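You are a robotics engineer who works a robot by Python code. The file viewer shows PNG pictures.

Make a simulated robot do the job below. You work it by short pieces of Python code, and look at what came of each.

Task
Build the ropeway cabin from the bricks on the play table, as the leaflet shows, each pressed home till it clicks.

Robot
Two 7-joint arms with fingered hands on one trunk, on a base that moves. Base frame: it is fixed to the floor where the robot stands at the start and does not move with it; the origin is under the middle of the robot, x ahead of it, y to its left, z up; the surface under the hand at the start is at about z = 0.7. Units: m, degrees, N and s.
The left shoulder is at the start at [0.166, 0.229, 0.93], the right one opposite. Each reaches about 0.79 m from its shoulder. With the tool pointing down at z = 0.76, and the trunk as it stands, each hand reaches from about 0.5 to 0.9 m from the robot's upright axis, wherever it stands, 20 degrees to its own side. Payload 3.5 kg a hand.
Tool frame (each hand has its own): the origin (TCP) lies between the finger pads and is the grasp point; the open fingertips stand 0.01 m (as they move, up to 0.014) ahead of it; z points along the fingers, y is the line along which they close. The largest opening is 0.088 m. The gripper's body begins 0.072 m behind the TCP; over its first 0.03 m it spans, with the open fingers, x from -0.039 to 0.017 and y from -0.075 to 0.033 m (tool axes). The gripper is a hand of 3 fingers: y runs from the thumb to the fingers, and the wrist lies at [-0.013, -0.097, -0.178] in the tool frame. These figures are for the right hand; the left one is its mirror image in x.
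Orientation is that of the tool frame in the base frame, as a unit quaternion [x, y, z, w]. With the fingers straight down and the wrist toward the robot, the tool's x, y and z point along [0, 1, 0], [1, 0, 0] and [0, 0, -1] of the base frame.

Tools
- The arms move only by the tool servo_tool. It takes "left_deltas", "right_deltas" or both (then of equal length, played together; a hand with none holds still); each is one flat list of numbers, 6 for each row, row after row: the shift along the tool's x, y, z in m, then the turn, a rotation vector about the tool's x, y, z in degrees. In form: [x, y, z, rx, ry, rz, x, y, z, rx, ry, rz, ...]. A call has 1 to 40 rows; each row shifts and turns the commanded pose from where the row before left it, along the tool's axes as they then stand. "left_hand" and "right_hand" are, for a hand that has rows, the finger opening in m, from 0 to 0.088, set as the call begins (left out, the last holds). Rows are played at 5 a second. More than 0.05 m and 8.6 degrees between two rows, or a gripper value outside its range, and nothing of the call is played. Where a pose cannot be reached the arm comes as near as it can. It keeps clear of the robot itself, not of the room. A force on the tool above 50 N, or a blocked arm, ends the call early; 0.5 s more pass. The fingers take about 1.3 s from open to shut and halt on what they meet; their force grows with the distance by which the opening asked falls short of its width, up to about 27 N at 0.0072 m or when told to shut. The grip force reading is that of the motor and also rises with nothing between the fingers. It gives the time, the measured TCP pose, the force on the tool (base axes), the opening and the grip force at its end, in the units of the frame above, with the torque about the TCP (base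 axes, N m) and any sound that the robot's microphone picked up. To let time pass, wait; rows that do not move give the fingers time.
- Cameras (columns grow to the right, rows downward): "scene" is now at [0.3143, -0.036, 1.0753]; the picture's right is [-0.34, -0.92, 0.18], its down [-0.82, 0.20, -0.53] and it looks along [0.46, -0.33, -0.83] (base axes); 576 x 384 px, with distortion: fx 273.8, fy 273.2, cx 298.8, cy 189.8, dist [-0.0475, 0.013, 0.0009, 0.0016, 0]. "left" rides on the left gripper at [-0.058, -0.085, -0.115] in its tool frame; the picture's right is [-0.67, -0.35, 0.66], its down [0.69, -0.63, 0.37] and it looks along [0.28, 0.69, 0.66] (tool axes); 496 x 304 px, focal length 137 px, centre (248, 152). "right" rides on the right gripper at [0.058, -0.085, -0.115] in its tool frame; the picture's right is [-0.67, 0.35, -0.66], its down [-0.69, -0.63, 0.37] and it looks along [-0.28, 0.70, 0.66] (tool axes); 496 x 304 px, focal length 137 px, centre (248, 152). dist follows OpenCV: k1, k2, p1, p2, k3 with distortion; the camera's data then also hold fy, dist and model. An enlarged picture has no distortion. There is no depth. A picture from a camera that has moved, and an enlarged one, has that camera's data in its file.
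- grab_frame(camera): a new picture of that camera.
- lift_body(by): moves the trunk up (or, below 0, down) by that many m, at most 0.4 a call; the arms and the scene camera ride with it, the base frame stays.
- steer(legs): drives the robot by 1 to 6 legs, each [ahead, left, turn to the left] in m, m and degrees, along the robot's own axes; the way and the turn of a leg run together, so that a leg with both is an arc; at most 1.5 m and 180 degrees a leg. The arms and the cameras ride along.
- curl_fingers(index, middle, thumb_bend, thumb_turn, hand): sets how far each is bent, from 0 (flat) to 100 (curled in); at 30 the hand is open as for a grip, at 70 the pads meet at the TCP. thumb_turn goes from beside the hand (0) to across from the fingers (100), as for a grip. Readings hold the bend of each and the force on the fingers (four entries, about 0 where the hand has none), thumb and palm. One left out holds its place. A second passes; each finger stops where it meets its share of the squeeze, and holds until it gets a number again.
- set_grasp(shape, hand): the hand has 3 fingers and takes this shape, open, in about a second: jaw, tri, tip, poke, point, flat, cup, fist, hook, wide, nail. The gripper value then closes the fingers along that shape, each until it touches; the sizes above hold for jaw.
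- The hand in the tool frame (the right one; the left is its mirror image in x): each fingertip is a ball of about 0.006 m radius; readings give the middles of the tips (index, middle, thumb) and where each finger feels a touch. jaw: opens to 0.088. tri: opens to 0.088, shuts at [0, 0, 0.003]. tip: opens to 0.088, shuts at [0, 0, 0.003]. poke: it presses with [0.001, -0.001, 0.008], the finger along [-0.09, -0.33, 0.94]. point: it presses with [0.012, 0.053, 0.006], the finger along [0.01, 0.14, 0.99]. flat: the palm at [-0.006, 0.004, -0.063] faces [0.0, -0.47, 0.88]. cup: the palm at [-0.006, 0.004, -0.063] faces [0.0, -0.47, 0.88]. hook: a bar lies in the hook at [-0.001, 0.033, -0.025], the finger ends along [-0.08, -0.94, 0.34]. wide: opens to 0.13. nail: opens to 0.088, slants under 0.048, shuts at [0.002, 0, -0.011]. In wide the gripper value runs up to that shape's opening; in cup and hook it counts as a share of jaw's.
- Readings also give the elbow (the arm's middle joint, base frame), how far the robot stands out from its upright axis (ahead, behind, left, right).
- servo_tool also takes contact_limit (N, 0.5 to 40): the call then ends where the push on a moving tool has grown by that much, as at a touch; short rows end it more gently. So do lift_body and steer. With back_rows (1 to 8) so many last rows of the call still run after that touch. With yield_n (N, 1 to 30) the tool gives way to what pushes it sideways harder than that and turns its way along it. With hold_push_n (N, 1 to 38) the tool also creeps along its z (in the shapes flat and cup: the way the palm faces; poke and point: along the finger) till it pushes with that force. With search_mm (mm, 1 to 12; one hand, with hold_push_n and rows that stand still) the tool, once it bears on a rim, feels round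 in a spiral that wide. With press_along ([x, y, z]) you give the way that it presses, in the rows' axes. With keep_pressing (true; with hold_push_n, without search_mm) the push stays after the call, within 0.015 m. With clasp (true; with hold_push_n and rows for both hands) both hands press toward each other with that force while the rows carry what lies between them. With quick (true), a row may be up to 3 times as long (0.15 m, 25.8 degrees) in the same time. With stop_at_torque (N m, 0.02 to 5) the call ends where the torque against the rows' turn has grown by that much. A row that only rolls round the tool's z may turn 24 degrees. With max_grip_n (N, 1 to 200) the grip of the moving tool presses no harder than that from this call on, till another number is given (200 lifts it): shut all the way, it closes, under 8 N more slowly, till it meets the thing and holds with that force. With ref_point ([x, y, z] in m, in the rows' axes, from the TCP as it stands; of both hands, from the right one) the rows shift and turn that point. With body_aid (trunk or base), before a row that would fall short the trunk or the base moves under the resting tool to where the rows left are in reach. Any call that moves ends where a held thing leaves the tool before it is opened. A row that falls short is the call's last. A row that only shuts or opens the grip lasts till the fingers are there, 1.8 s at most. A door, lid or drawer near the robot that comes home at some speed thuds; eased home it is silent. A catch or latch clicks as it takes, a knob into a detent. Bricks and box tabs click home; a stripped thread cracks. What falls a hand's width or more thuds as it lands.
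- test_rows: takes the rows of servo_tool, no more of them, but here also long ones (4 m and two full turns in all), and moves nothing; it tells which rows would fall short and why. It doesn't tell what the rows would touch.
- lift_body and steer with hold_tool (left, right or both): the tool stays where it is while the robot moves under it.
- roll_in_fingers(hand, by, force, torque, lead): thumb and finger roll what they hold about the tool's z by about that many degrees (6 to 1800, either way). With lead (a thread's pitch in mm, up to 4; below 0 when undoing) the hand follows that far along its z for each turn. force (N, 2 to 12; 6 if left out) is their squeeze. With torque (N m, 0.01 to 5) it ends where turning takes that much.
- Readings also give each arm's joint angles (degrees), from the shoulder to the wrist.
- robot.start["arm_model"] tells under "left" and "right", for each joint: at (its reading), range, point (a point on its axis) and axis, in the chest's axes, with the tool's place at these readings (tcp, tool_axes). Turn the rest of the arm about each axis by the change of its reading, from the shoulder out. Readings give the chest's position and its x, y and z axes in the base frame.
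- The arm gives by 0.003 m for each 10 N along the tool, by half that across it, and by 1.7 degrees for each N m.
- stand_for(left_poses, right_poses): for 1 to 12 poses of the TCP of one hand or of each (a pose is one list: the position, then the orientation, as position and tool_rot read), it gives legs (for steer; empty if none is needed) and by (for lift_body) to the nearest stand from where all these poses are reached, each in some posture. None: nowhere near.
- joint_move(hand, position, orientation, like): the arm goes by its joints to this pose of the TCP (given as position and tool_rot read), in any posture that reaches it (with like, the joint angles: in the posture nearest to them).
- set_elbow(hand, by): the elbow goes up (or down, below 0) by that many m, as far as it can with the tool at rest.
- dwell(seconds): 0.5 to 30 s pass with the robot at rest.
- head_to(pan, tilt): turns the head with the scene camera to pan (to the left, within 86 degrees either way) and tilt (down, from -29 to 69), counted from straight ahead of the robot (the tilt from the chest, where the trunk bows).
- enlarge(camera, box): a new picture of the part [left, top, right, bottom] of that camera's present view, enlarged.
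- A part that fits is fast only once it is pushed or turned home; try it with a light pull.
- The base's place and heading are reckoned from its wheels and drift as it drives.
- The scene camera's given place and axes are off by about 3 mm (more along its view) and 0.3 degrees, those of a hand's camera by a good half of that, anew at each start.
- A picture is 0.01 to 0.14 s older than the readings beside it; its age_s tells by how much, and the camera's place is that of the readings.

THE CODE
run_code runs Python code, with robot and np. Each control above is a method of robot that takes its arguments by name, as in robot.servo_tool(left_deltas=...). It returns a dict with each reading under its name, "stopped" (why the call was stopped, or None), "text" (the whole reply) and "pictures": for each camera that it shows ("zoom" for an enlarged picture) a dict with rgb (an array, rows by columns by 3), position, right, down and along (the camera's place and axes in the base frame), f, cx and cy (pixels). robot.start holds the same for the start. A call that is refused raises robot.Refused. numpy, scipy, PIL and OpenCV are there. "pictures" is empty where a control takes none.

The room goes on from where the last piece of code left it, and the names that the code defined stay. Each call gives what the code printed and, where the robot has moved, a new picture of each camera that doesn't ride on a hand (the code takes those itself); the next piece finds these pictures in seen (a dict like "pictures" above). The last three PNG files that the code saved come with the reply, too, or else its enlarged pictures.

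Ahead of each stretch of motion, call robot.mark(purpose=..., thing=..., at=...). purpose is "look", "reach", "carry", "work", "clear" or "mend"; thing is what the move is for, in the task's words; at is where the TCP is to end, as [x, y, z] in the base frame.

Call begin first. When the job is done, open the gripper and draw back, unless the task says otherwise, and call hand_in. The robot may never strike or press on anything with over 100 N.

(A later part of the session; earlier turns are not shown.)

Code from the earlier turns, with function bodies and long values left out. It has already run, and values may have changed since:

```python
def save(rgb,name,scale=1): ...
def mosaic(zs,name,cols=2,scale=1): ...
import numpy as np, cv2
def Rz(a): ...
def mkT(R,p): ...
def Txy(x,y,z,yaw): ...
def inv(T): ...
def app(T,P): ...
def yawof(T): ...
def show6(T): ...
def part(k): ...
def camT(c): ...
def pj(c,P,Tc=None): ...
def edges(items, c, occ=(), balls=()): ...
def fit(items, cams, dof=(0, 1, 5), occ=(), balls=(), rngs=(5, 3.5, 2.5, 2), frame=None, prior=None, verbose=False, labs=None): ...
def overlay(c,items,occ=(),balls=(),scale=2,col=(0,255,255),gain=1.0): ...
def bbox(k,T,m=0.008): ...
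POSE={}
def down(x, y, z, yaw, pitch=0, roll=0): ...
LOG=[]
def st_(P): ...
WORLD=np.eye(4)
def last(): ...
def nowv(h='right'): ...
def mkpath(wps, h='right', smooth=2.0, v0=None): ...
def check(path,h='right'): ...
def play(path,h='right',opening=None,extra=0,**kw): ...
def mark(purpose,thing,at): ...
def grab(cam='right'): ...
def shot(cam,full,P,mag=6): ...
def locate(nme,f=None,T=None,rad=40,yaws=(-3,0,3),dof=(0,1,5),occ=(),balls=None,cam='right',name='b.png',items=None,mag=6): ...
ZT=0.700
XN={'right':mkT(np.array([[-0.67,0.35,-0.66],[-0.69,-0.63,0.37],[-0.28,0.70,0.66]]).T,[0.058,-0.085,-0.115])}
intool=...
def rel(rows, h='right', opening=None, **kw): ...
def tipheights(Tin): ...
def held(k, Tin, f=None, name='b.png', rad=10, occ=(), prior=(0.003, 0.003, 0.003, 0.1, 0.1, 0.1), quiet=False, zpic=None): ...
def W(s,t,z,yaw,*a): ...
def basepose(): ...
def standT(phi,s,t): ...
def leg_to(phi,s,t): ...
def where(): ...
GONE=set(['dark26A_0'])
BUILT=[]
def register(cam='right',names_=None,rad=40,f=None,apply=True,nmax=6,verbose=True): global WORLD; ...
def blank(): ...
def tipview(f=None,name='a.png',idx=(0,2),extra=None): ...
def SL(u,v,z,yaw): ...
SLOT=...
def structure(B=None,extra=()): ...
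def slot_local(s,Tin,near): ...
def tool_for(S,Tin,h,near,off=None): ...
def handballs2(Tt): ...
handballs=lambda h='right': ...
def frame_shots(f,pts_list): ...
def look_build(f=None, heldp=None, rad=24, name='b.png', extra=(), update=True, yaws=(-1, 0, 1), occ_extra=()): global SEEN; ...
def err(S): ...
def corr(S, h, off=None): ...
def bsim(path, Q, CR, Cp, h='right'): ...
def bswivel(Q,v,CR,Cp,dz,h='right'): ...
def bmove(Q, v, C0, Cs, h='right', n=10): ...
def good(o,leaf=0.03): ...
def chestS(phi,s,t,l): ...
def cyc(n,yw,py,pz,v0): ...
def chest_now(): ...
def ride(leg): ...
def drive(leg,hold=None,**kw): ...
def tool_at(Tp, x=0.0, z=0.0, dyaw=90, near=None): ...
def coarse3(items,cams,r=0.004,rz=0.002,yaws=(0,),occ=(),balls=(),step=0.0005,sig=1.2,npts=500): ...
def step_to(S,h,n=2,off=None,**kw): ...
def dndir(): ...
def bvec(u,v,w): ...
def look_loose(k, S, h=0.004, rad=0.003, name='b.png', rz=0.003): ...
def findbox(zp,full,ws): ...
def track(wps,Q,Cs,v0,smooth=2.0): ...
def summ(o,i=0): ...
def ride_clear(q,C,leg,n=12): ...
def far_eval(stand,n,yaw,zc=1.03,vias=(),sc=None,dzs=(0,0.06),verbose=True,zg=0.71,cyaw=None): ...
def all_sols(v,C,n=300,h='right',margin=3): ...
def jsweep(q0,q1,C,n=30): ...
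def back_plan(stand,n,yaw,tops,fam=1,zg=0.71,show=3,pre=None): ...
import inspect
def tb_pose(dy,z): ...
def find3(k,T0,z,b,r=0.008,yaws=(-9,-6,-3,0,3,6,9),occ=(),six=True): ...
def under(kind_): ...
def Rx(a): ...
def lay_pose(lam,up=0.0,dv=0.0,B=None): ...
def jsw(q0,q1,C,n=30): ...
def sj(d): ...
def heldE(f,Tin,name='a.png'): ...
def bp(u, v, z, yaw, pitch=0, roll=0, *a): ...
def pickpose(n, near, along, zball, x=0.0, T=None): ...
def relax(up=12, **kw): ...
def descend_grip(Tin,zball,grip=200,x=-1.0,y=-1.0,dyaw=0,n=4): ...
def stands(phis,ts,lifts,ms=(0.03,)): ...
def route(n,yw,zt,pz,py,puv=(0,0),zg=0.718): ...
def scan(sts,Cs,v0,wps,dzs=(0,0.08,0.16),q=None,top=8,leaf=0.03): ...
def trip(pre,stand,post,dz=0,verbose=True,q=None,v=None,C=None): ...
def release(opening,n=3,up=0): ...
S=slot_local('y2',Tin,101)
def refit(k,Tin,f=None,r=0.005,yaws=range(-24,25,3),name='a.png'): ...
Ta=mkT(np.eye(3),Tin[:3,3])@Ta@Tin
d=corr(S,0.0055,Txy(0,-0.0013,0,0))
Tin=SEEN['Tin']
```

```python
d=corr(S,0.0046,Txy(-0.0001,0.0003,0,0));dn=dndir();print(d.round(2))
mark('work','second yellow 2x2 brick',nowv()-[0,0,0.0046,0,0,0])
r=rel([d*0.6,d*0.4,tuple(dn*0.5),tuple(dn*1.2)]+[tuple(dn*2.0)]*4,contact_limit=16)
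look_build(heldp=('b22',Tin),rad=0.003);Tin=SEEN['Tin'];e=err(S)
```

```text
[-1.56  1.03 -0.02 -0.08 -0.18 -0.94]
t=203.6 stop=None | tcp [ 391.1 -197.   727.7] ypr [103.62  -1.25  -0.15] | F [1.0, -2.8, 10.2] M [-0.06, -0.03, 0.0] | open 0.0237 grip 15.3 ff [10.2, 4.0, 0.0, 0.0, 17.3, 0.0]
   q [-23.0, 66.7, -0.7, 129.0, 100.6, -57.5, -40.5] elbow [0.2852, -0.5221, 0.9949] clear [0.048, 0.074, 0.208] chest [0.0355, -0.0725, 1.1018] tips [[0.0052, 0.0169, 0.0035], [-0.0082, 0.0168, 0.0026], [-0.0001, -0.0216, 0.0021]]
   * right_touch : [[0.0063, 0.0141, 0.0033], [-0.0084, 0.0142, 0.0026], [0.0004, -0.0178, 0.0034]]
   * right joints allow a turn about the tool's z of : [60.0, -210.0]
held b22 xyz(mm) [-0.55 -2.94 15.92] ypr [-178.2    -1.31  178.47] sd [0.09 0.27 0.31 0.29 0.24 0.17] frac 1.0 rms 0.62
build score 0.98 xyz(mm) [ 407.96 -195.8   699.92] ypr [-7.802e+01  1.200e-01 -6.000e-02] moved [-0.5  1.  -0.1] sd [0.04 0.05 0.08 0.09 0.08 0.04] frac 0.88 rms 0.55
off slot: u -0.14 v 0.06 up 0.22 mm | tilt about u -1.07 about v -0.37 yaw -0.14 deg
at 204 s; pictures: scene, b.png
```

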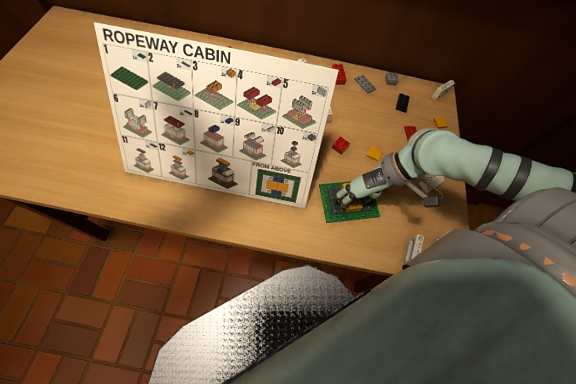

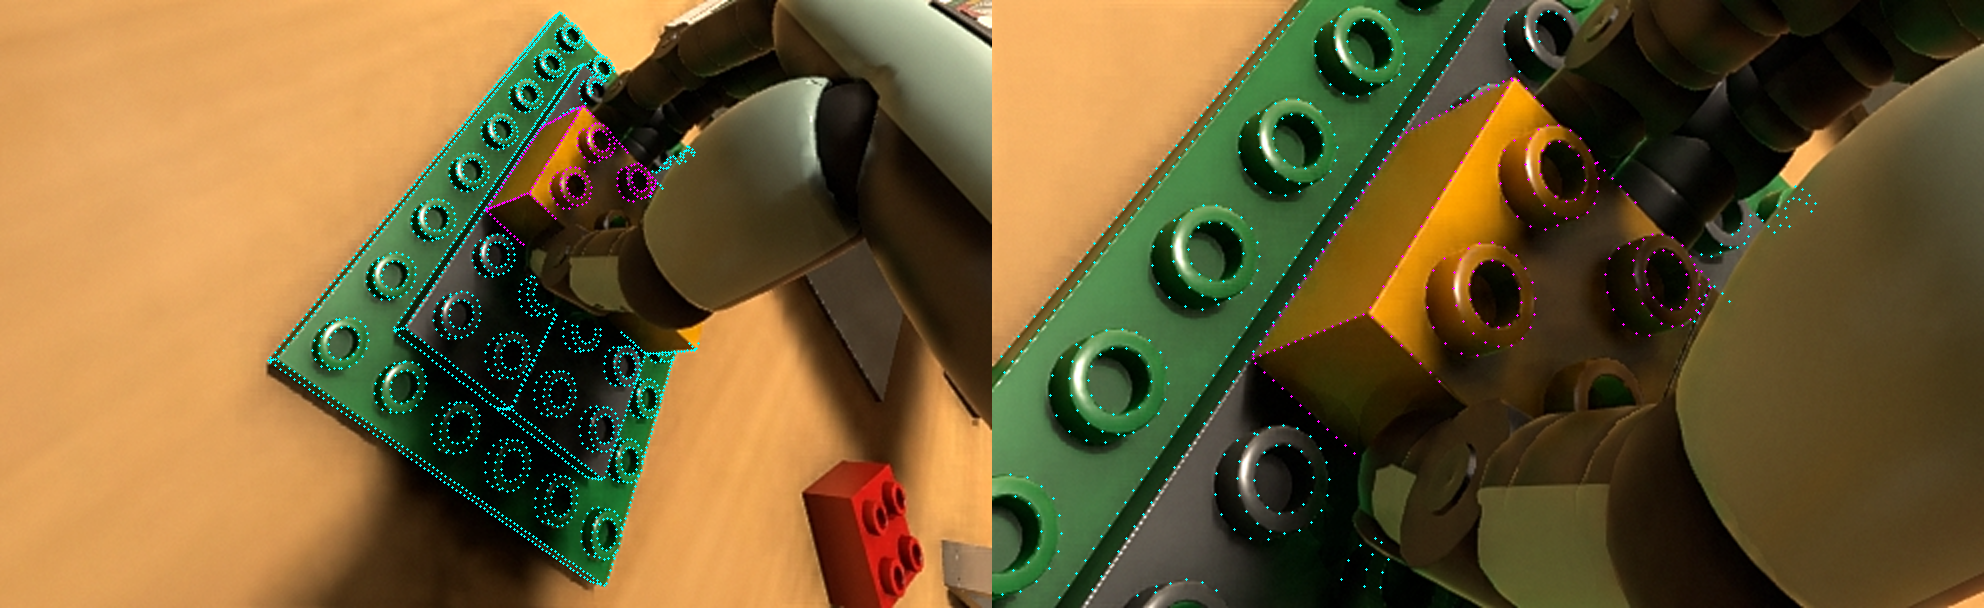

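```python
r=rel([tuple(dn*1.3)]*2,max_grip_n=20,contact_limit=12)
look_build(heldp=('b22',Tin),rad=0.003,name=None);Tin=SEEN['Tin'];e=err(S)
```

```text
t=204.3 stop=None | tcp [ 390.8 -197.1  728.4] ypr [103.62  -1.25  -0.15] | F [-1.0, -0.4, 14.0] M [-0.08, 0.01, -0.06] | open 0.0242 grip 19.7 ff [14.2, 6.9, 0.0, 0.1, 22.1, 0.0]
   q [-23.0, 66.5, -0.8, 128.8, 100.6, -57.4, -40.9] elbow [0.2799, -0.5259, 0.9928] clear [0.049, 0.075, 0.209] chest [0.035, -0.0721, 1.1018] tips [[0.0052, 0.0169, 0.0035], [-0.0099, 0.0168, 0.0028], [-0.0009, -0.0211, 0.0023]]
   * right_touch : [[0.0053, 0.0136, 0.0028], [-0.0099, 0.0139, 0.0032], [0.0006, -0.0179, 0.0026]]
   * right joints allow a turn about the tool's z of : [60.0, -210.0]
   * heard : click
held b22 xyz(mm) [-0.92 -2.66 15.26] ypr [-1.7830e+02  2.0000e-02  1.7845e+02] sd [0.08 0.26 0.3  0.28 0.23 0.17] frac 0.98 rms 0.59
build score 0.96 xyz(mm) [ 407.76 -196.18  700.27] ypr [-78.16   0.14  -0.1 ] moved [-0.2 -0.4  0.3] sd [0.04 0.05 0.09 0.1  0.09 0.04] frac 0.87 rms 0.52
off slot: u -0.21 v 0.19 up -0.20 mm | tilt about u 0.28 about v -0.35 yaw -0.12 deg
at 204 s; pictures: scene, 721_zoom.png, 722_zoom.png
```

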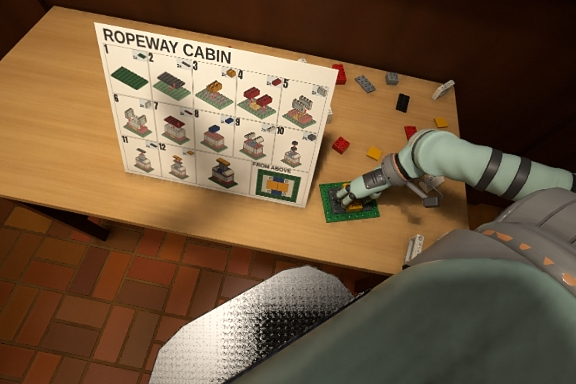

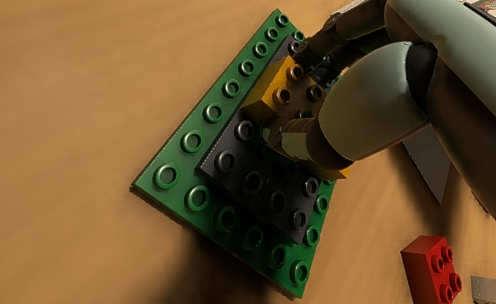

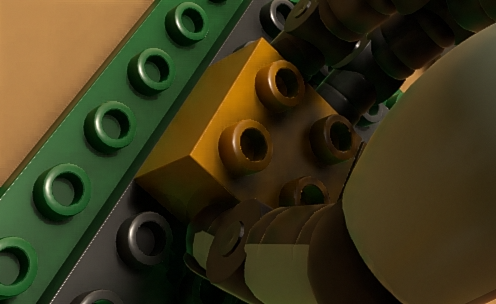

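```python
BUILT.append('y2');GONE.add('yelB')
mark('clear','yellow 2x2 brick',nowv()+[0,0,0.03,0,0,0])
r=release(0.046,n=3,up=12)
g=pickpose('red24A',9.6,True,0.0145);print(g,st_(g[:3]))
mark('reach','red 2x4 brick',g)
vn=nowv();p=mkpath([vn+[0.005,-0.005,0.028,0,0,0],W(0.30,0.24,0.79,60),tuple(g+[-0.03,-0.02,0.06,6,0,0]),tuple(g+[0,0,0.026,0,0,0])+(0.025,)],smooth=2);s=check(p)
if s['ok']:
    r=play(p,opening=0.078)
    f=grab();save(f['rgb'],'a.png',2);T,z=locate('red24A',f,rad=30);POSE['red24A']=T;Tin=intool(T,z);print(show6(Tin))
```

```text
t=205.6 stop=None | tcp [ 390.2 -197.6  738.1] ypr [ 1.0362e+02 -1.2600e+00 -4.0000e-02] | F [-0.2, 0.1, -0.6] M [0.01, -0.01, -0.01] | open 0.0448 grip 0.1 ff [0.0, 0.0, 0.1, 0.1, 0.0, 0.0]
   q [-24.4, 68.1, 1.3, 130.5, 101.7, -57.2, -39.9] elbow [0.2858, -0.528, 1.0013] clear [0.051, 0.084, 0.207] chest [0.0356, -0.0708, 1.1005] tips [[0.0049, 0.0288, 0.003], [-0.0098, 0.029, 0.0033], [0.0001, -0.0296, 0.0015]]
   * right joints allow a turn about the tool's z of : [50.0, -200.0]
[ 0.81186133 -0.1697188   0.7175      9.43816981  0.          0.        ] [0.54597035 0.37044859 0.7175    ]
sim: rows 16 ikerr 0.0001 leaf 0.053@0 table/wall 0.038 self 0.209 jointmargin 13(j4) q_end [ 44.  55. -25.  59.  60. -60.  46.] elbow [ 0.466 -0.329  0.962]
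test: every row is in reach
t=209.4 stop=None | tcp [ 813.4 -169.4  741.8] ypr [9.49 0.22 0.26] | F [-0.1, -0.5, -0.3] M [-0.03, 0.03, 0.0] | open 0.0781 grip 0.0 ff [0.1, 0.1, 0.0, 0.0, 0.0, 0.1]
   q [43.6, 54.8, -22.6, 59.6, 59.2, -60.9, 46.2] elbow [0.4666, -0.3285, 0.9577] clear [0.137, 0.037, 0.225] chest [0.0384, -0.0708, 1.1009] tips [[0.0049, 0.0451, 0.0044], [-0.0099, 0.0437, 0.0026], [-0.0007, -0.0465, 0.002]]
   * right joints allow a turn about the tool's z of : [70.0, -50.0]
red24A score 0.79 xyz(mm) [ 808.29 -174.05  700.  ] ypr [9.36 0.   0.  ] shift [-3.  -3.2  0. ] frac 0.95 rms 0.51 
   6dof xyz(mm) [ 808.57 -174.2   699.71] ypr [ 9.43 -0.31 -0.29] sd [0.16 0.08 0.27 0.22 0.23 0.11] 0.5
xyz(mm) [-3.19 -4.21 42.69] ypr [9.0010e+01 3.0000e-02 1.7994e+02]
at 209 s; pictures: scene, a.png, b.png
```

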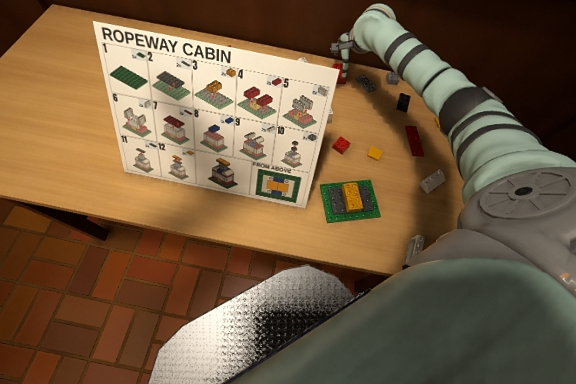

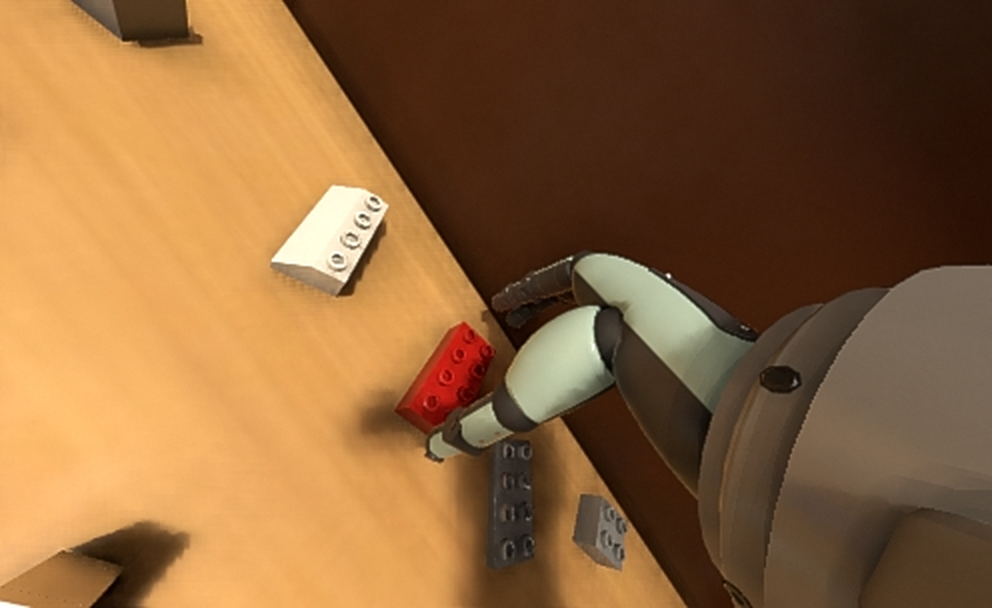

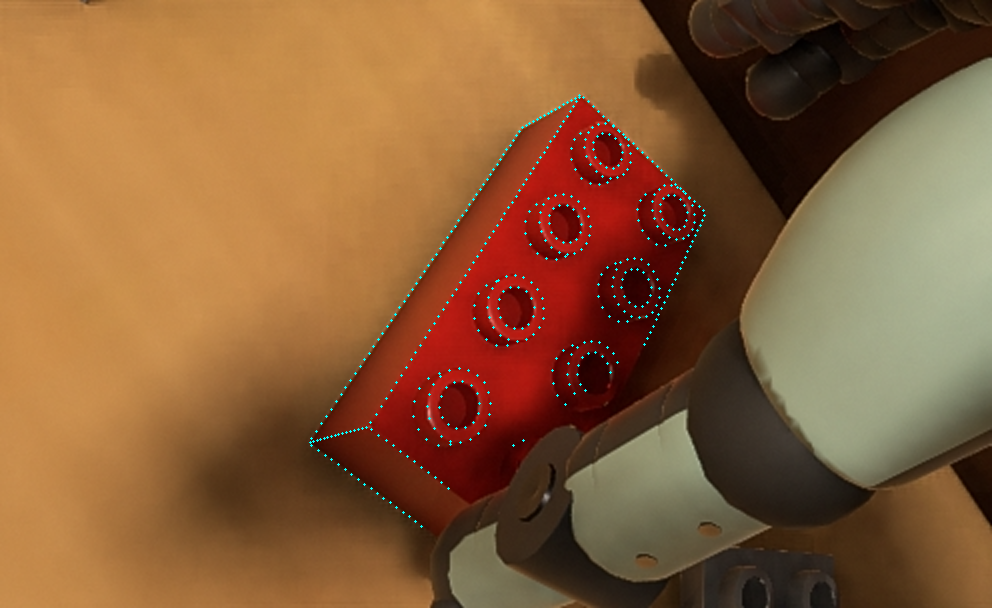

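```python
Tin=descend_grip(Tin,14.0,grip=12,x=-1.5,y=-1.0)
f=grab();Tin,z=held('b24',Tin,f,rad=15);tipheights(Tin)
S=slot_local('rR',Tin,11);vp=tool_for(S,Tin,0.010,11,off=Txy(0.007,0,0,0));print(vp)
vn=nowv()
for stand in [(31,-0.385,0.33),(35,-0.38,0.36),(40,-0.39,0.36)]:
    t_=trip([vn+[0,0,0.03,0,0,0],vn+[-0.06,-0.02,0.07,0,0,0]],stand,[vp+[0.03,0,0.05,0,0,0],vp+[0,0,0.035,0,0,0],vp])
```

```text
t=211.0 stop=None | tcp [ 809.5 -171.3  717.1] ypr [9.49 0.22 0.26] | F [-0.1, -0.2, 0.1] M [0.0, -0.01, 0.0] | open 0.0781 grip 0.0 ff [0.0, 0.1, 0.0, 0.0, 0.1, 0.1]
   q [42.8, 52.9, -23.3, 56.7, 57.2, -56.9, 44.5] elbow [0.4642, -0.324, 0.9496] clear [0.139, 0.04, 0.221] chest [0.0385, -0.0707, 1.1009] tips [[0.0049, 0.0451, 0.0044], [-0.0099, 0.0437, 0.0026], [-0.0007, -0.0465, 0.002]]
   * right joints allow a turn about the tool's z of : [60.0, -40.0]
t=212.7 stop=None | tcp [ 810.4 -171.1  716.8] ypr [9.49 0.22 0.26] | F [-0.3, 0.2, -0.1] M [0.01, 0.0, -0.03] | open 0.0582 grip 12.2 ff [6.4, 4.4, 0.1, 0.0, 10.8, 0.0]
   q [42.9, 53.0, -23.2, 56.6, 57.3, -56.9, 44.4] elbow [0.4608, -0.3239, 0.9502] clear [0.139, 0.04, 0.221] chest [0.0385, -0.0707, 1.1009] tips [[0.005, 0.0356, 0.0041], [-0.0097, 0.0359, 0.0035], [0.0001, -0.0362, 0.0025]]
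   * left_mean force : [0.19, 0.07, 0.06]
   * right_mean force : [0.11, -0.18, 0.14]
   * right_touch : [[0.0042, 0.0317, 0.0039], [-0.0091, 0.0329, 0.0032], [-0.0003, -0.0319, 0.0016]]
   * right joints allow a turn about the tool's z of : [60.0, -40.0]
held b24 xyz(mm) [-1.21  0.1  18.24] ypr [ 90.81   0.33 179.5 ] sd [0.2  0.09 0.27 0.2  0.24 0.11] frac 0.96 rms 0.53
tips in part frame (mm) [[35.5, 6.6, 14.0], [36.0, -8.1, 14.5], [-36.2, 0.7, 16.0]]
[ 0.41553846 -0.23333025  0.74104732 12.65269696  0.32576625  0.50086327]
(31, -0.385, 0.33) [-0.121  0.043 -8.638] 
  pre  err 0.000 leaf 0.124 self 0.223 wall 0.040 mar 77 j4 44 jump 11 q [ 30.  66. -17.  87.  64. -72.  62.] elbow z 0.98 
  ride [0.104 0.097 0.029] to [0.352 0.196 0.787] 1.0 
  post err 0.000 leaf 0.102 self 0.237 wall 0.087 mar 76 j4 18 jump 9 q [ 10.  64. -20. 125.  47. -80.  84.] elbow z 0.95 [ True]
(35, -0.38, 0.36) [-0.097  0.068 -4.638] 
  pre  err 0.000 leaf 0.124 self 0.223 wall 0.040 mar 77 j4 44 jump 11 q [ 30.  66. -17.  87.  64. -72.  62.] elbow z 0.98 
  ride [0.064 0.097 0.029] to [0.365 0.277 0.787] 5.0 
  post err 0.000 leaf 0.059 self 0.244 wall 0.087 mar 59 j4 15 jump 10 q [ -7.  70.  -9. 128.  45. -71.  84.] elbow z 0.98 [ True]
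(40, -0.39, 0.36) [-0.101  0.079  0.362] 
  pre  err 0.000 leaf 0.124 self 0.223 wall 0.040 mar 77 j4 44 jump 11 q [ 30.  66. -17.  87.  64. -72.  62.] elbow z 0.98 
  ride [0.016 0.097 0.029] to [0.359 0.343 0.787] 10.0 
  post err 0.000 leaf 0.012 self 0.244 wall 0.087 mar 46 j4 15 jump 12 q [-19.  72.  -1. 128.  43. -66.  85.] elbow z 1.00 [False]
at 213 s; pictures: scene, b.png
```

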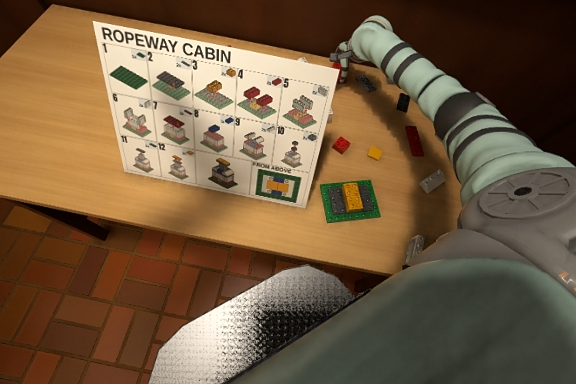

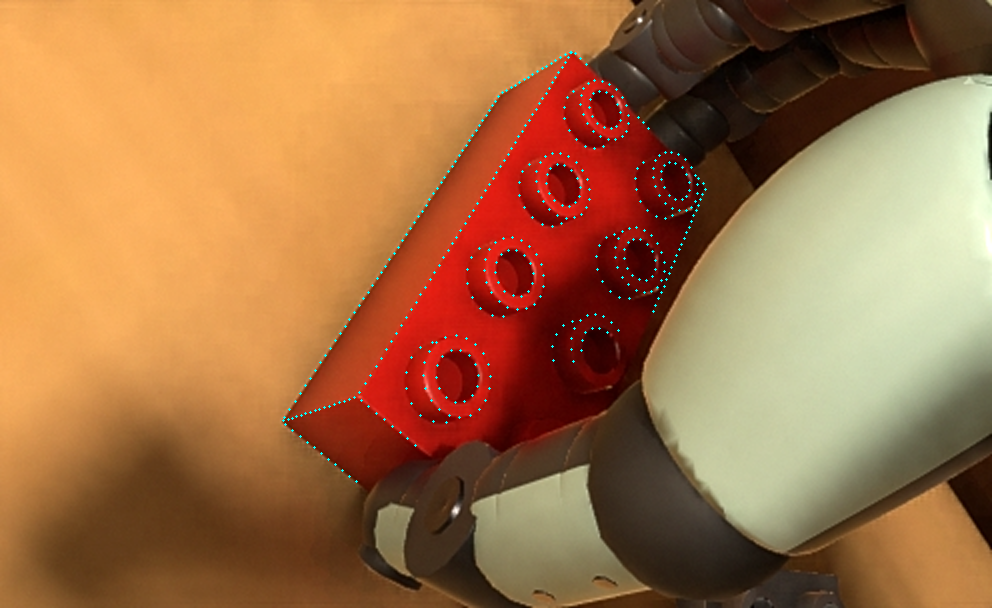

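```python
stA=(32,-0.38,0.335)
mark('carry','red 2x4 brick',tool_for(S,Tin,0,11))
p=mkpath([vn+[0,0,0.03,0,0,0],vn+[-0.06,-0.01,0.07,0,0,0]]);s=check(p)
r=play(p)
r=drive(leg_to(*stA))
f=grab();register(f=f)
look_build(f,heldp=('b24',Tin),rad=0.008);Tin=SEEN['Tin']
vp=tool_for(S,Tin,0.010,11,off=Txy(0.007,0,0,0))
p=mkpath([vp+[0.01,-0.004,0.03,0,0,0],tuple(vp)+(0.018,)],smooth=1.5);s=check(p)
print(np.round([(inv(POSE['base'])@down(*v)@Tin)[:3,3]*1000 for v in p],0))
```

```text
sim: rows 5 ikerr 0.0001 leaf 0.120@4 table/wall 0.040 self 0.223 jointmargin 56(j4) q_end [ 31.  65. -17.  86.  63. -73.  63.] elbow [ 0.441 -0.398  0.973]
test: every row is in reach
t=214.1 stop=None | tcp [ 748.9 -182.5  787. ] ypr [9.49 0.07 0.09] | F [-0.1, 0.8, 0.2] M [-0.01, -0.03, 0.02] | open 0.0579 grip 12.0 ff [6.5, 4.8, 0.0, 0.2, 11.3, 0.1]
   q [30.2, 65.1, -17.0, 87.1, 62.7, -72.8, 63.4] elbow [0.4385, -0.3982, 0.9757] clear [0.118, 0.1, 0.241] chest [0.0384, -0.0709, 1.1009] tips [[0.0048, 0.035, 0.0042], [-0.0097, 0.0359, 0.0035], [0.0001, -0.0362, 0.0025]]
   * right_touch : [[0.0052, 0.0322, 0.0044], [-0.0095, 0.0321, 0.0033], [0.0002, -0.0316, 0.0027]]
   * right joints allow a turn about the tool's z of : [110.0, -90.0]
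t=215.9 stop=None | tcp [ 610.5 -298.8  786.3] ypr [1.62 0.16 0.16] | F [0.2, -0.2, -1.0] M [0.01, 0.0, -0.04] | open 0.0579 grip 12.2 ff [6.5, 4.7, 0.0, 0.0, 11.2, 0.0]
   q [30.4, 65.0, -17.0, 86.8, 62.9, -72.8, 63.1] elbow [0.27, -0.4714, 0.9756] clear [0.112, 0.132, 0.24] chest [-0.0812, -0.0925, 1.1006] tips [[0.0048, 0.035, 0.0042], [-0.0097, 0.0359, 0.0035], [0.0001, -0.0362, 0.0025]]
   * right_touch : [[0.0049, 0.0319, 0.0031], [-0.0091, 0.0323, 0.003], [0.0003, -0.0319, 0.0021]]
   stand [32.138 -0.377  0.33 ]
reg [('red22', 1.02, 0.98, [-2.2, -0.9], 0.1), ('tileA', 1.12, 0.97, [-2.1, -0.7], 0.25), ('win3', 1.07, 0.93, [-2.8, -1.2], -0.02), ('red26A', 0.78, 0.9, [-2.5, -0.0], 0.33), ('grey24', 0.9, 0.94, [-3.8, -0.6], -0.09), ('red24A', 0.16, 0.19, [21.1, -5.3], 0.53)]
shift mm [-2.5 -0.7] yaw 0.02 resid 1.3
held b24 xyz(mm) [-1.19  0.05 18.27] ypr [ 90.88   0.3  179.53] sd [0.23 0.13 0.32 0.2  0.28 0.12] frac 0.97 rms 0.56
code63:21: RuntimeWarning: invalid value encountered in scalar divide
  if sc[i]/cnt>best[0]:best=(sc[i]/cnt,mkT(np.eye(3),sh[i])@M)
Traceback (most recent call last):
  File "code168", line 7, in <module>
    look_build(f,heldp=('b24',Tin),rad=0.008);Tin=SEEN['Tin']
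    ~~~~~~~~~~^^^^^^^^^^^^^^^^^^^^^^^^^^^^^^^
  File "code63", line 22, in coarse3
    return best[1],best[0]
           ~~~~^^^
IndexError: tuple index out of range
at 216 s; pictures: scene, 744_zoom.png, 745_zoom.png, 746_zoom.png
```

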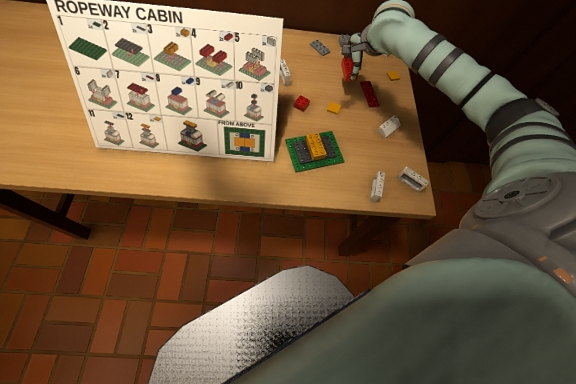

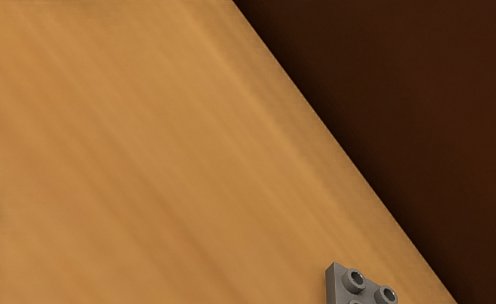

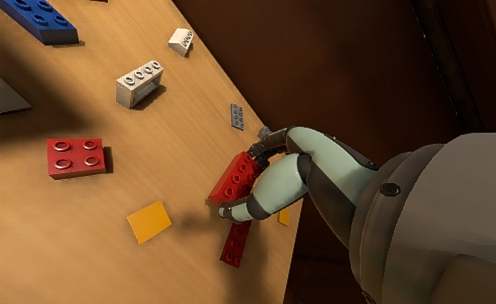

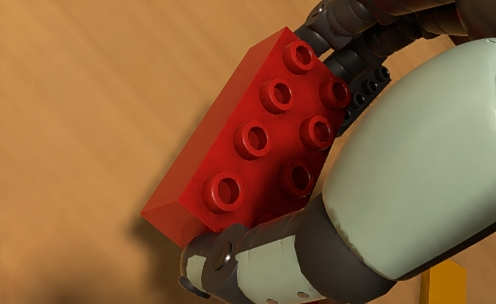

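```python
GONE.add('red24A')
vp=tool_for(S,Tin,0.010,11,off=Txy(0.008,0,0,0))
p=mkpath([vp+[0.01,-0.004,0.032,0,0,0],tuple(vp)+(0.018,)],smooth=1.5);s=check(p)
print(np.round([(inv(POSE['base'])@down(*v)@Tin)[:3,3]*1000 for v in p],0).tolist())
if s['ok']:
    r=play(p)
    look_build(heldp=('b24',Tin),rad=0.007);Tin=SEEN['Tin'];e=err(S)
```

```text
sim: rows 8 ikerr 0.0001 leaf 0.100@1 table/wall 0.087 self 0.239 jointmargin 16(j4) q_end [  6.  65. -18. 127.  46. -80.  85.] elbow [ 0.195 -0.523  0.949]
test: every row is in reach
[[136.0, 167.0, 67.0], [117.0, 133.0, 64.0], [95.0, 96.0, 62.0], [74.0, 58.0, 59.0], [54.0, 23.0, 55.0], [44.0, 6.0, 43.0], [41.0, 2.0, 28.0], [40.0, -0.0, 23.0]]
t=217.9 stop=None | tcp [ 415.  -234.5  741. ] ypr [12.57  0.68  0.48] | F [-0.3, -0.2, -0.5] M [0.02, -0.01, 0.0] | open 0.0579 grip 12.2 ff [6.7, 4.7, 0.0, 0.0, 11.4, 0.0]
   q [5.5, 64.6, -17.9, 126.6, 46.2, -79.5, 84.6] elbow [0.1893, -0.5233, 0.951] clear [0.105, 0.087, 0.238] chest [-0.0814, -0.0926, 1.1006] tips [[0.0048, 0.035, 0.0042], [-0.0097, 0.0359, 0.0035], [0.0001, -0.0362, 0.0025]]
   * right_touch : [[0.0059, 0.0315, 0.0043], [-0.0086, 0.032, 0.003], [0.0001, -0.0319, 0.0016]]
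   * right joints allow a turn about the tool's z of : [110.0, -40.0]
held b24 xyz(mm) [-1.81 -0.3  17.97] ypr [ 9.030e+01 -1.000e-02  1.792e+02] sd [0.21 0.08 0.28 0.22 0.23 0.12] frac 0.95 rms 0.52
build score 0.99 xyz(mm) [ 407.39 -196.8   701.02] ypr [-7.802e+01 -1.800e-01 -4.000e-02] moved [-0.4 -0.6  1. ] sd [0.03 0.02 0.07 0.06 0.06 0.03] frac 0.92 rms 0.53
off slot: u 8.98 v -1.03 up 11.26 mm | tilt about u -0.52 about v -0.32 yaw 0.36 deg
at 218 s; pictures: scene, b.png
```

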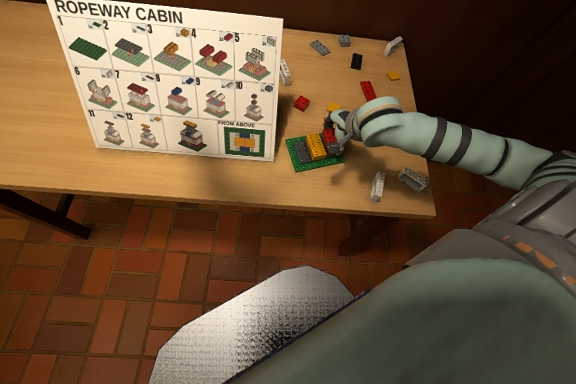

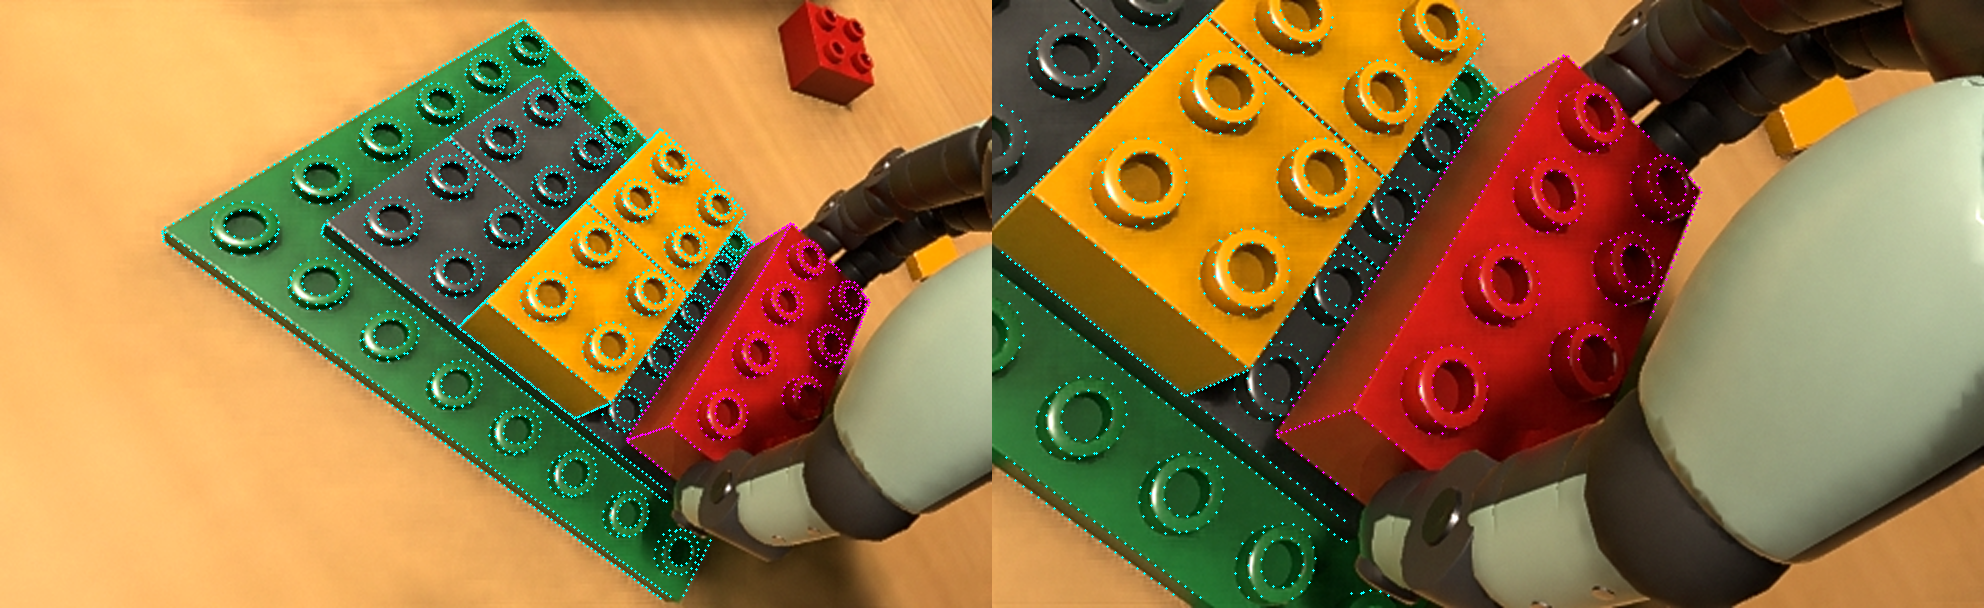

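```python
r=step_to(S,0.0054,n=3,off=Txy(0.0004,0,0,0))
look_build(heldp=('b24',Tin),rad=0.003);Tin=SEEN['Tin'];e=err(S)
```

```text
t=218.9 stop=None | tcp [ 413.4 -226.4  735.3] ypr [12.48  0.05  0.98] | F [-0.6, -0.7, -0.2] M [0.0, -0.02, 0.02] | open 0.0579 grip 12.3 ff [6.7, 4.6, 0.1, 0.1, 11.3, 0.0]
   q [6.2, 62.6, -19.2, 126.2, 44.2, -79.8, 85.0] elbow [0.1898, -0.5184, 0.9427] clear [0.098, 0.081, 0.234] chest [-0.0815, -0.0927, 1.1006] tips [[0.0048, 0.035, 0.0042], [-0.0097, 0.0345, 0.0027], [0.0001, -0.0362, 0.0025]]
   * right_touch : [[0.0054, 0.0321, 0.0042], [-0.0096, 0.0323, 0.0032], [-0.0001, -0.0323, 0.0017]]
   * right joints allow a turn about the tool's z of : [110.0, -50.0]
held b24 xyz(mm) [-1.19 -0.36 17.96] ypr [9.0930e+01 1.0000e-01 1.7957e+02] sd [0.22 0.08 0.28 0.29 0.24 0.12] frac 0.87 rms 0.54
build score 0.99 xyz(mm) [ 408.98 -196.01  700.54] ypr [-7.82e+01 -1.00e-02  9.00e-02] moved [1.6 0.8 0.5] sd [0.04 0.02 0.08 0.07 0.07 0.04] frac 0.93 rms 0.56
off slot: u -0.04 v -1.26 up 5.38 mm | tilt about u -0.00 about v 0.50 yaw -0.14 deg
at 219 s; pictures: scene, b.png
```

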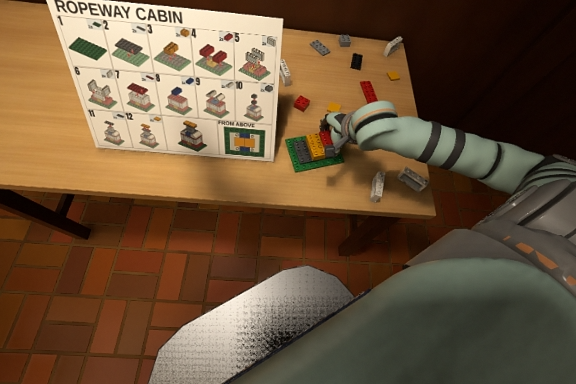

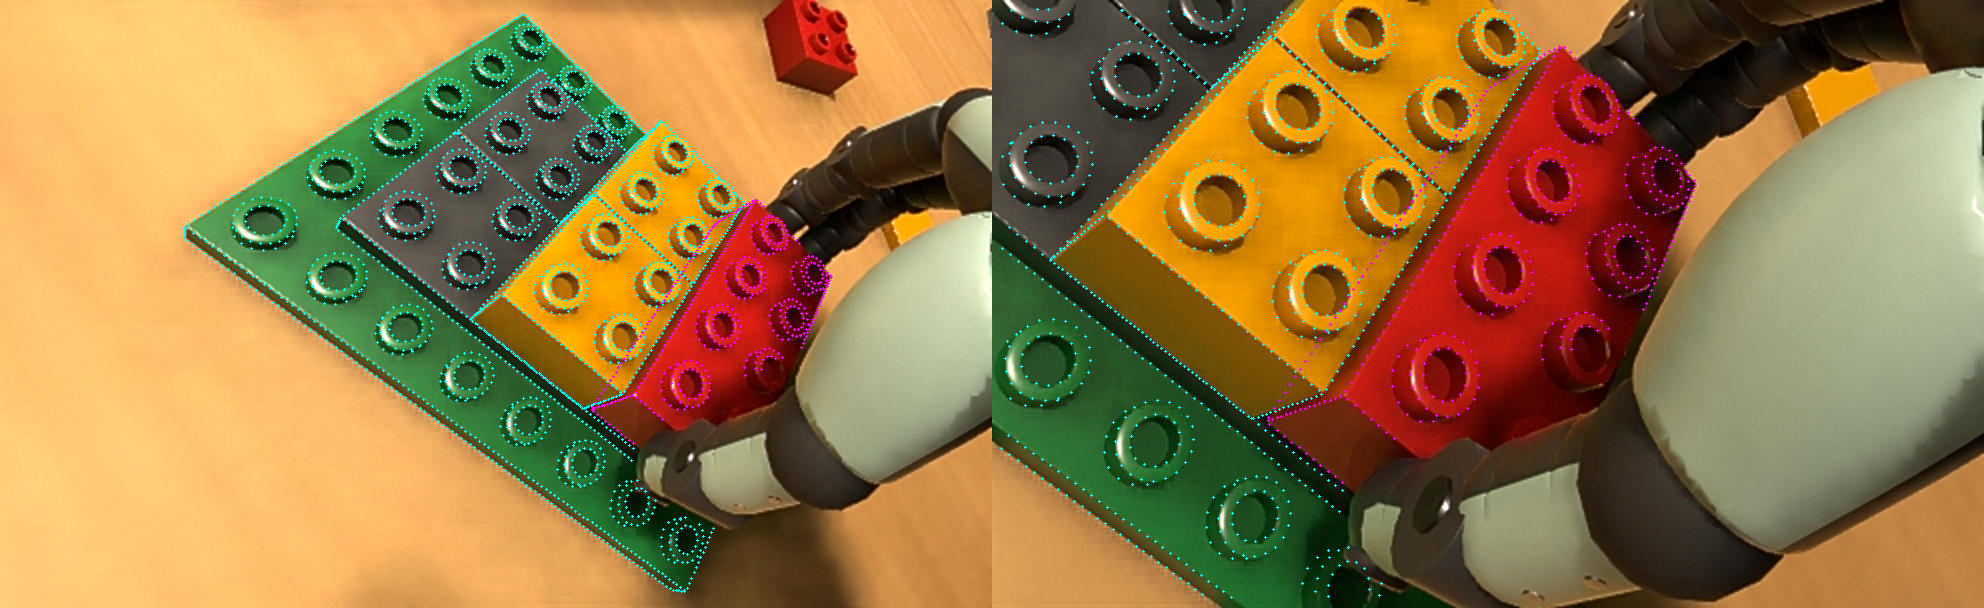

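```python
src=inspect.getsource(look_build).replace("held(heldp[0],heldp[1],f,name=None,rad=8)","held(heldp[0],heldp[1],f,name=None,rad=8,occ=structure(B,extra))").replace("P,D,L=edges(occ[-1:],z,(),b)","P,D,L=edges(occ[-1:],z,structure(B1,extra),b)")
open('lb2.py','w').write(src);exec(compile(src,'lb2.py','exec'))
r=step_to(S,0.0045,n=2,off=Txy(0.0002,0.0002,0,0))
look_build(heldp=('b24',Tin),rad=0.003);Tin=SEEN['Tin'];e=err(S)
```

```text
Traceback (most recent call last):
  File "code171", line 1, in <module>
    src=inspect.getsource(look_build).replace("held(heldp[0],heldp[1],f,name=None,rad=8)","held(heldp[0],heldp[1],f,name=None,rad=8,occ=structure(B,extra))").replace("P,D,L=edges(occ[-1:],z,(),b)","P,D,L=edges(occ[-1:],z,structure(B1,extra),b)")
        ~~~~~~~~~~~~~~~~~^^^^^^^^^^^^
OSError: could not get source code
at 219 s; pictures: none, as the robot has not moved
```

```python
def look_build(f=None,heldp=None,rad=0.005,name='b.png',extra=(),update=True,yaws=(-0.7,0,0.7),occ_extra=(),hrad=8):
    # heldp=(kind,Tin): gives the base pose, and the held part's pose, as seen in one picture
    global SEEN
    f=f or grab();Tw=inv(WORLD)@camT(f)@inv(XN['right']);b=handballs2(Tw);occ=list(occ_extra);B=POSE['base'];Tin=None;zs=[]
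    top=max([0.0064]+[SLOT[s][1][2,3]+part(SLOT[s][0]).h for s in BUILT])
    def region(u0,u1,v0,v1,z0,z1): return app(B,[(u,v,z) for u in (u0,u1) for v in (v0,v1) for z in (z0,z1)])
    zs.append(shot('right',f,region(-0.066,0.066,-0.05,0.05,0,0.012) if top<0.04 else region(-0.05,0.05,-0.034,0.034,max(0.0,top-0.075),top+0.004)))
    if heldp:
        Tin,zh=held(heldp[0],heldp[1],f,name=None,rad=hrad,occ=structure(B,extra),quiet=True);zs.append(zh)
    it=structure(B,extra);oc=occ+([(heldp[0],Tw@Tin)] if heldp else [])
    M,sc=coarse3(it,zs,r=rad,yaws=yaws,occ=oc,balls=b);it=[(k,M@T) for k,T in it]
    fr=mkT(np.eye(3),app(M@B,[0,0,top]))
    M2,info=fit(it,zs,dof=range(6),occ=oc,balls=b,prior=(.003,.003,.002,.004,.004,.05),frame=fr,rngs=(4,3,2.5,2));B1=M2@M@B
    if heldp:
        Tin,zh=held(heldp[0],Tin,f,name=None,rad=0,occ=structure(B1,extra),zpic=zh);oc=occ+[(heldp[0],Tw@Tin)]
    print('build score %.2f'%sc,show6(B1),'moved',((B1-B)[:3,3]*1000).round(1),'sd',info['sd'],'frac',info['frac'],'rms',info['rms'])
    if name:
        o=[]
        for z in zs:
            im=overlay(z,structure(B1,extra),oc,b,gain=1.3,scale=2)['rgb']
            if heldp:
                P,D,L=edges(oc[-1:],z,structure(B1,extra),b)
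                for u in (pj(z,P)+.5)*2-.5: cv2.circle(im,(int(round(u[0])),int(round(u[1]))),1,(255,0,255),-1)
            o.append({'rgb':im})
        mosaic(o,name,cols=2)
    SEEN=dict(B=B1,Tw=Tw,Tin=Tin,zs=zs,f=f,Bt=inv(Tw)@B1)
    if update: POSE['base']=Txy(B1[0,3],B1[1,3],ZT,yawof(B1))
    return SEEN
look_build(heldp=('b24',Tin),rad=0.002,name=None);Tin=SEEN['Tin'];e=err(S)
r=step_to(S,0.0045,n=2,off=Txy(0.0002,0.0002,0,0))
look_build(heldp=('b24',Tin),rad=0.003);Tin=SEEN['Tin'];e=err(S)
```

```text
held b24 xyz(mm) [-1.16 -0.4  17.94] ypr [9.0960e+01 3.0000e-02 1.7962e+02] sd [0.22 0.09 0.28 0.33 0.25 0.12] frac 0.95 rms 0.53
build score 1.02 xyz(mm) [ 408.96 -196.01  700.55] ypr [-7.819e+01 -1.000e-02  8.000e-02] moved [-0.   0.   0.5] sd [0.04 0.02 0.08 0.07 0.07 0.04] frac 0.93 rms 0.57
off slot: u -0.06 v -1.29 up 5.39 mm | tilt about u -0.05 about v 0.55 yaw -0.18 deg
t=219.5 stop=None | tcp [ 413.8 -226.4  735.1] ypr [12.64 -0.04  0.32] | F [0.1, 0.2, -0.4] M [-0.01, 0.03, -0.03] | open 0.0579 grip 11.7 ff [6.6, 4.6, 0.0, 0.0, 11.3, 0.1]
   q [6.6, 62.3, -19.5, 126.0, 43.8, -80.4, 85.0] elbow [0.1905, -0.5123, 0.94] clear [0.097, 0.081, 0.234] chest [-0.0815, -0.0926, 1.1006] tips [[0.0048, 0.035, 0.0042], [-0.0097, 0.0345, 0.0027], [0.0001, -0.0362, 0.0025]]
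   * right_touch : [[0.0055, 0.0323, 0.0038], [-0.0089, 0.0316, 0.0028], [0.0005, -0.0321, 0.0018]]
   * right joints allow a turn about the tool's z of : [110.0, -50.0]
held b24 xyz(mm) [-1.06 -0.42 17.93] ypr [9.0870e+01 4.0000e-02 1.7989e+02] sd [0.22 0.09 0.27 0.34 0.24 0.13] frac 0.95 rms 0.53
build score 1.03 xyz(mm) [ 408.1  -195.99  700.05] ypr [-7.846e+01 -6.000e-02  1.400e-01] moved [-0.9  0.   0. ] sd [0.04 0.02 0.07 0.07 0.07 0.04] frac 0.94 rms 0.57
off slot: u 0.32 v 0.18 up 4.60 mm | tilt about u 0.16 about v 0.32 yaw 0.15 deg
at 220 s; pictures: scene, b.png
```

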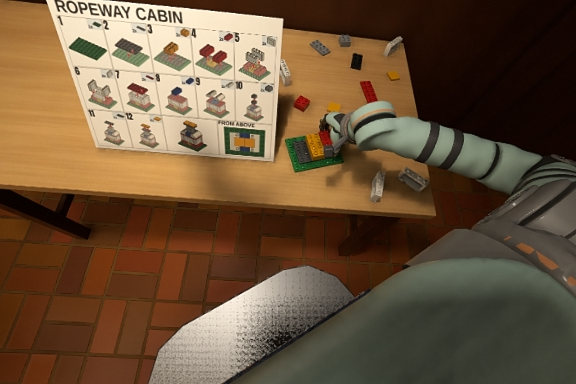

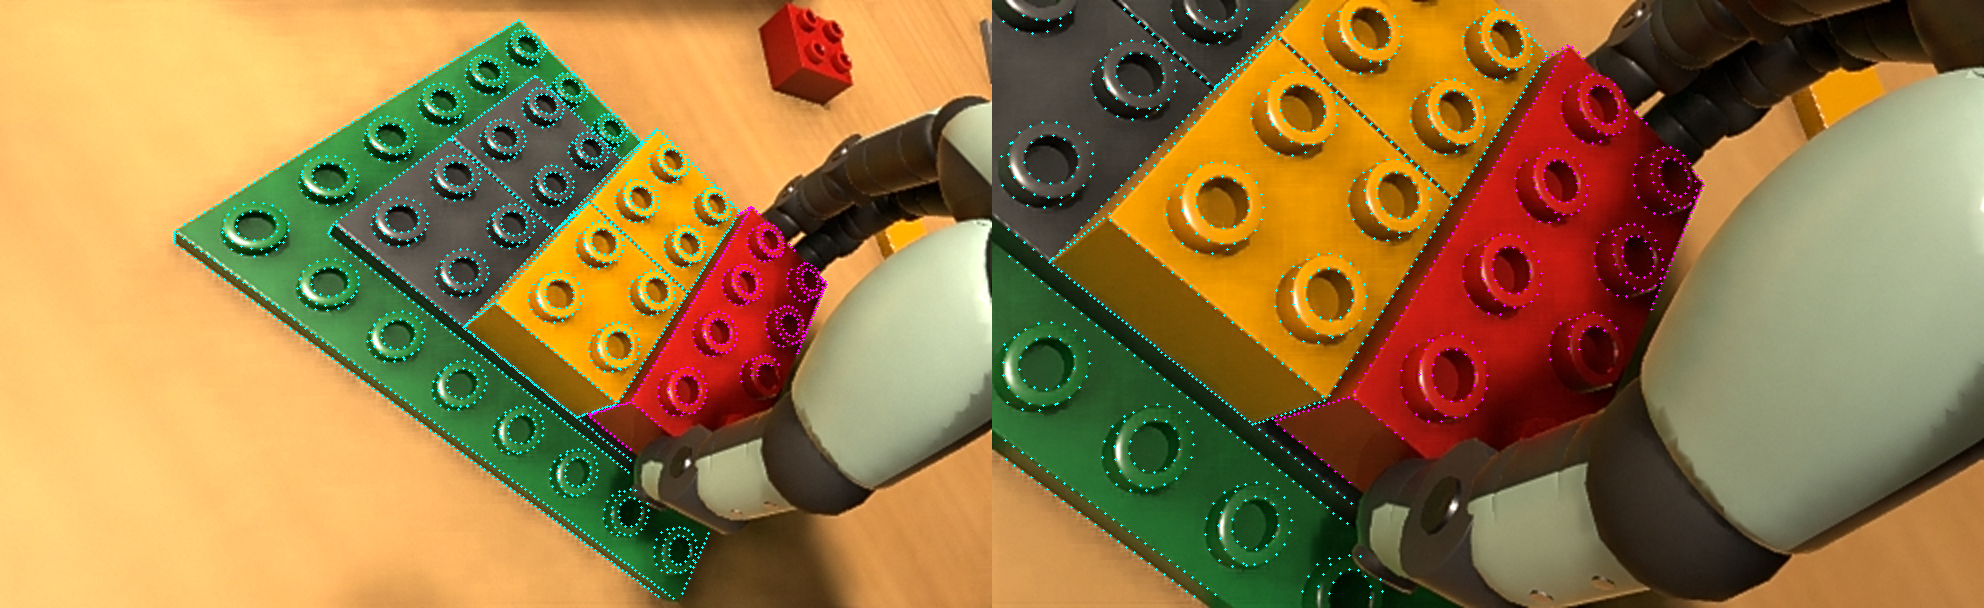

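```python
mark('work','red 2x4 brick',nowv()-[0,0,0.0046,0,0,0])
dn=dndir()
r=rel([tuple(dn*1.2+bvec(-0.25,0,0)),tuple(dn*1.5)]+[tuple(dn*2.5)]*5,contact_limit=27,max_grip_n=26)
look_build(heldp=('b24',Tin),rad=0.003);Tin=SEEN['Tin'];e=err(S)
```

```text
t=221.3 stop=None | tcp [ 416.5 -224.8  729.3] ypr [12.57 -0.27  0.21] | F [-2.5, -1.3, 18.1] M [-0.02, 0.04, -0.02] | open 0.0512 grip 26.1 ff [14.7, 9.5, 0.0, 0.0, 26.2, 0.0]
   q [6.8, 61.2, -20.4, 124.5, 42.2, -79.4, 84.2] elbow [0.1894, -0.5118, 0.9327] clear [0.097, 0.075, 0.231] chest [-0.0832, -0.0911, 1.1015] tips [[0.0053, 0.0344, 0.0023], [-0.009, 0.0337, 0.0033], [-0.0003, -0.0372, 0.0028]]
   * right_touch : [[0.0054, 0.0309, 0.0027], [-0.0091, 0.031, 0.0027], [-0.0006, -0.0317, 0.0009]]
   * right joints allow a turn about the tool's z of : [120.0, -50.0]
held b24 xyz(mm) [-1.29 -1.97 15.34] ypr [ 89.96  -0.67 179.98] sd [0.25 0.1  0.29 0.32 0.24 0.13] frac 0.97 rms 0.59
build score 0.95 xyz(mm) [ 407.05 -195.57  699.96] ypr [-7.705e+01 -5.000e-02  1.400e-01] moved [-1.   0.4 -0. ] sd [0.04 0.02 0.08 0.07 0.07 0.04] frac 0.94 rms 0.56
off slot: u -0.58 v -0.50 up 0.68 mm | tilt about u -0.27 about v 0.11 yaw -0.23 deg
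at 221 s; pictures: scene, b.png
```

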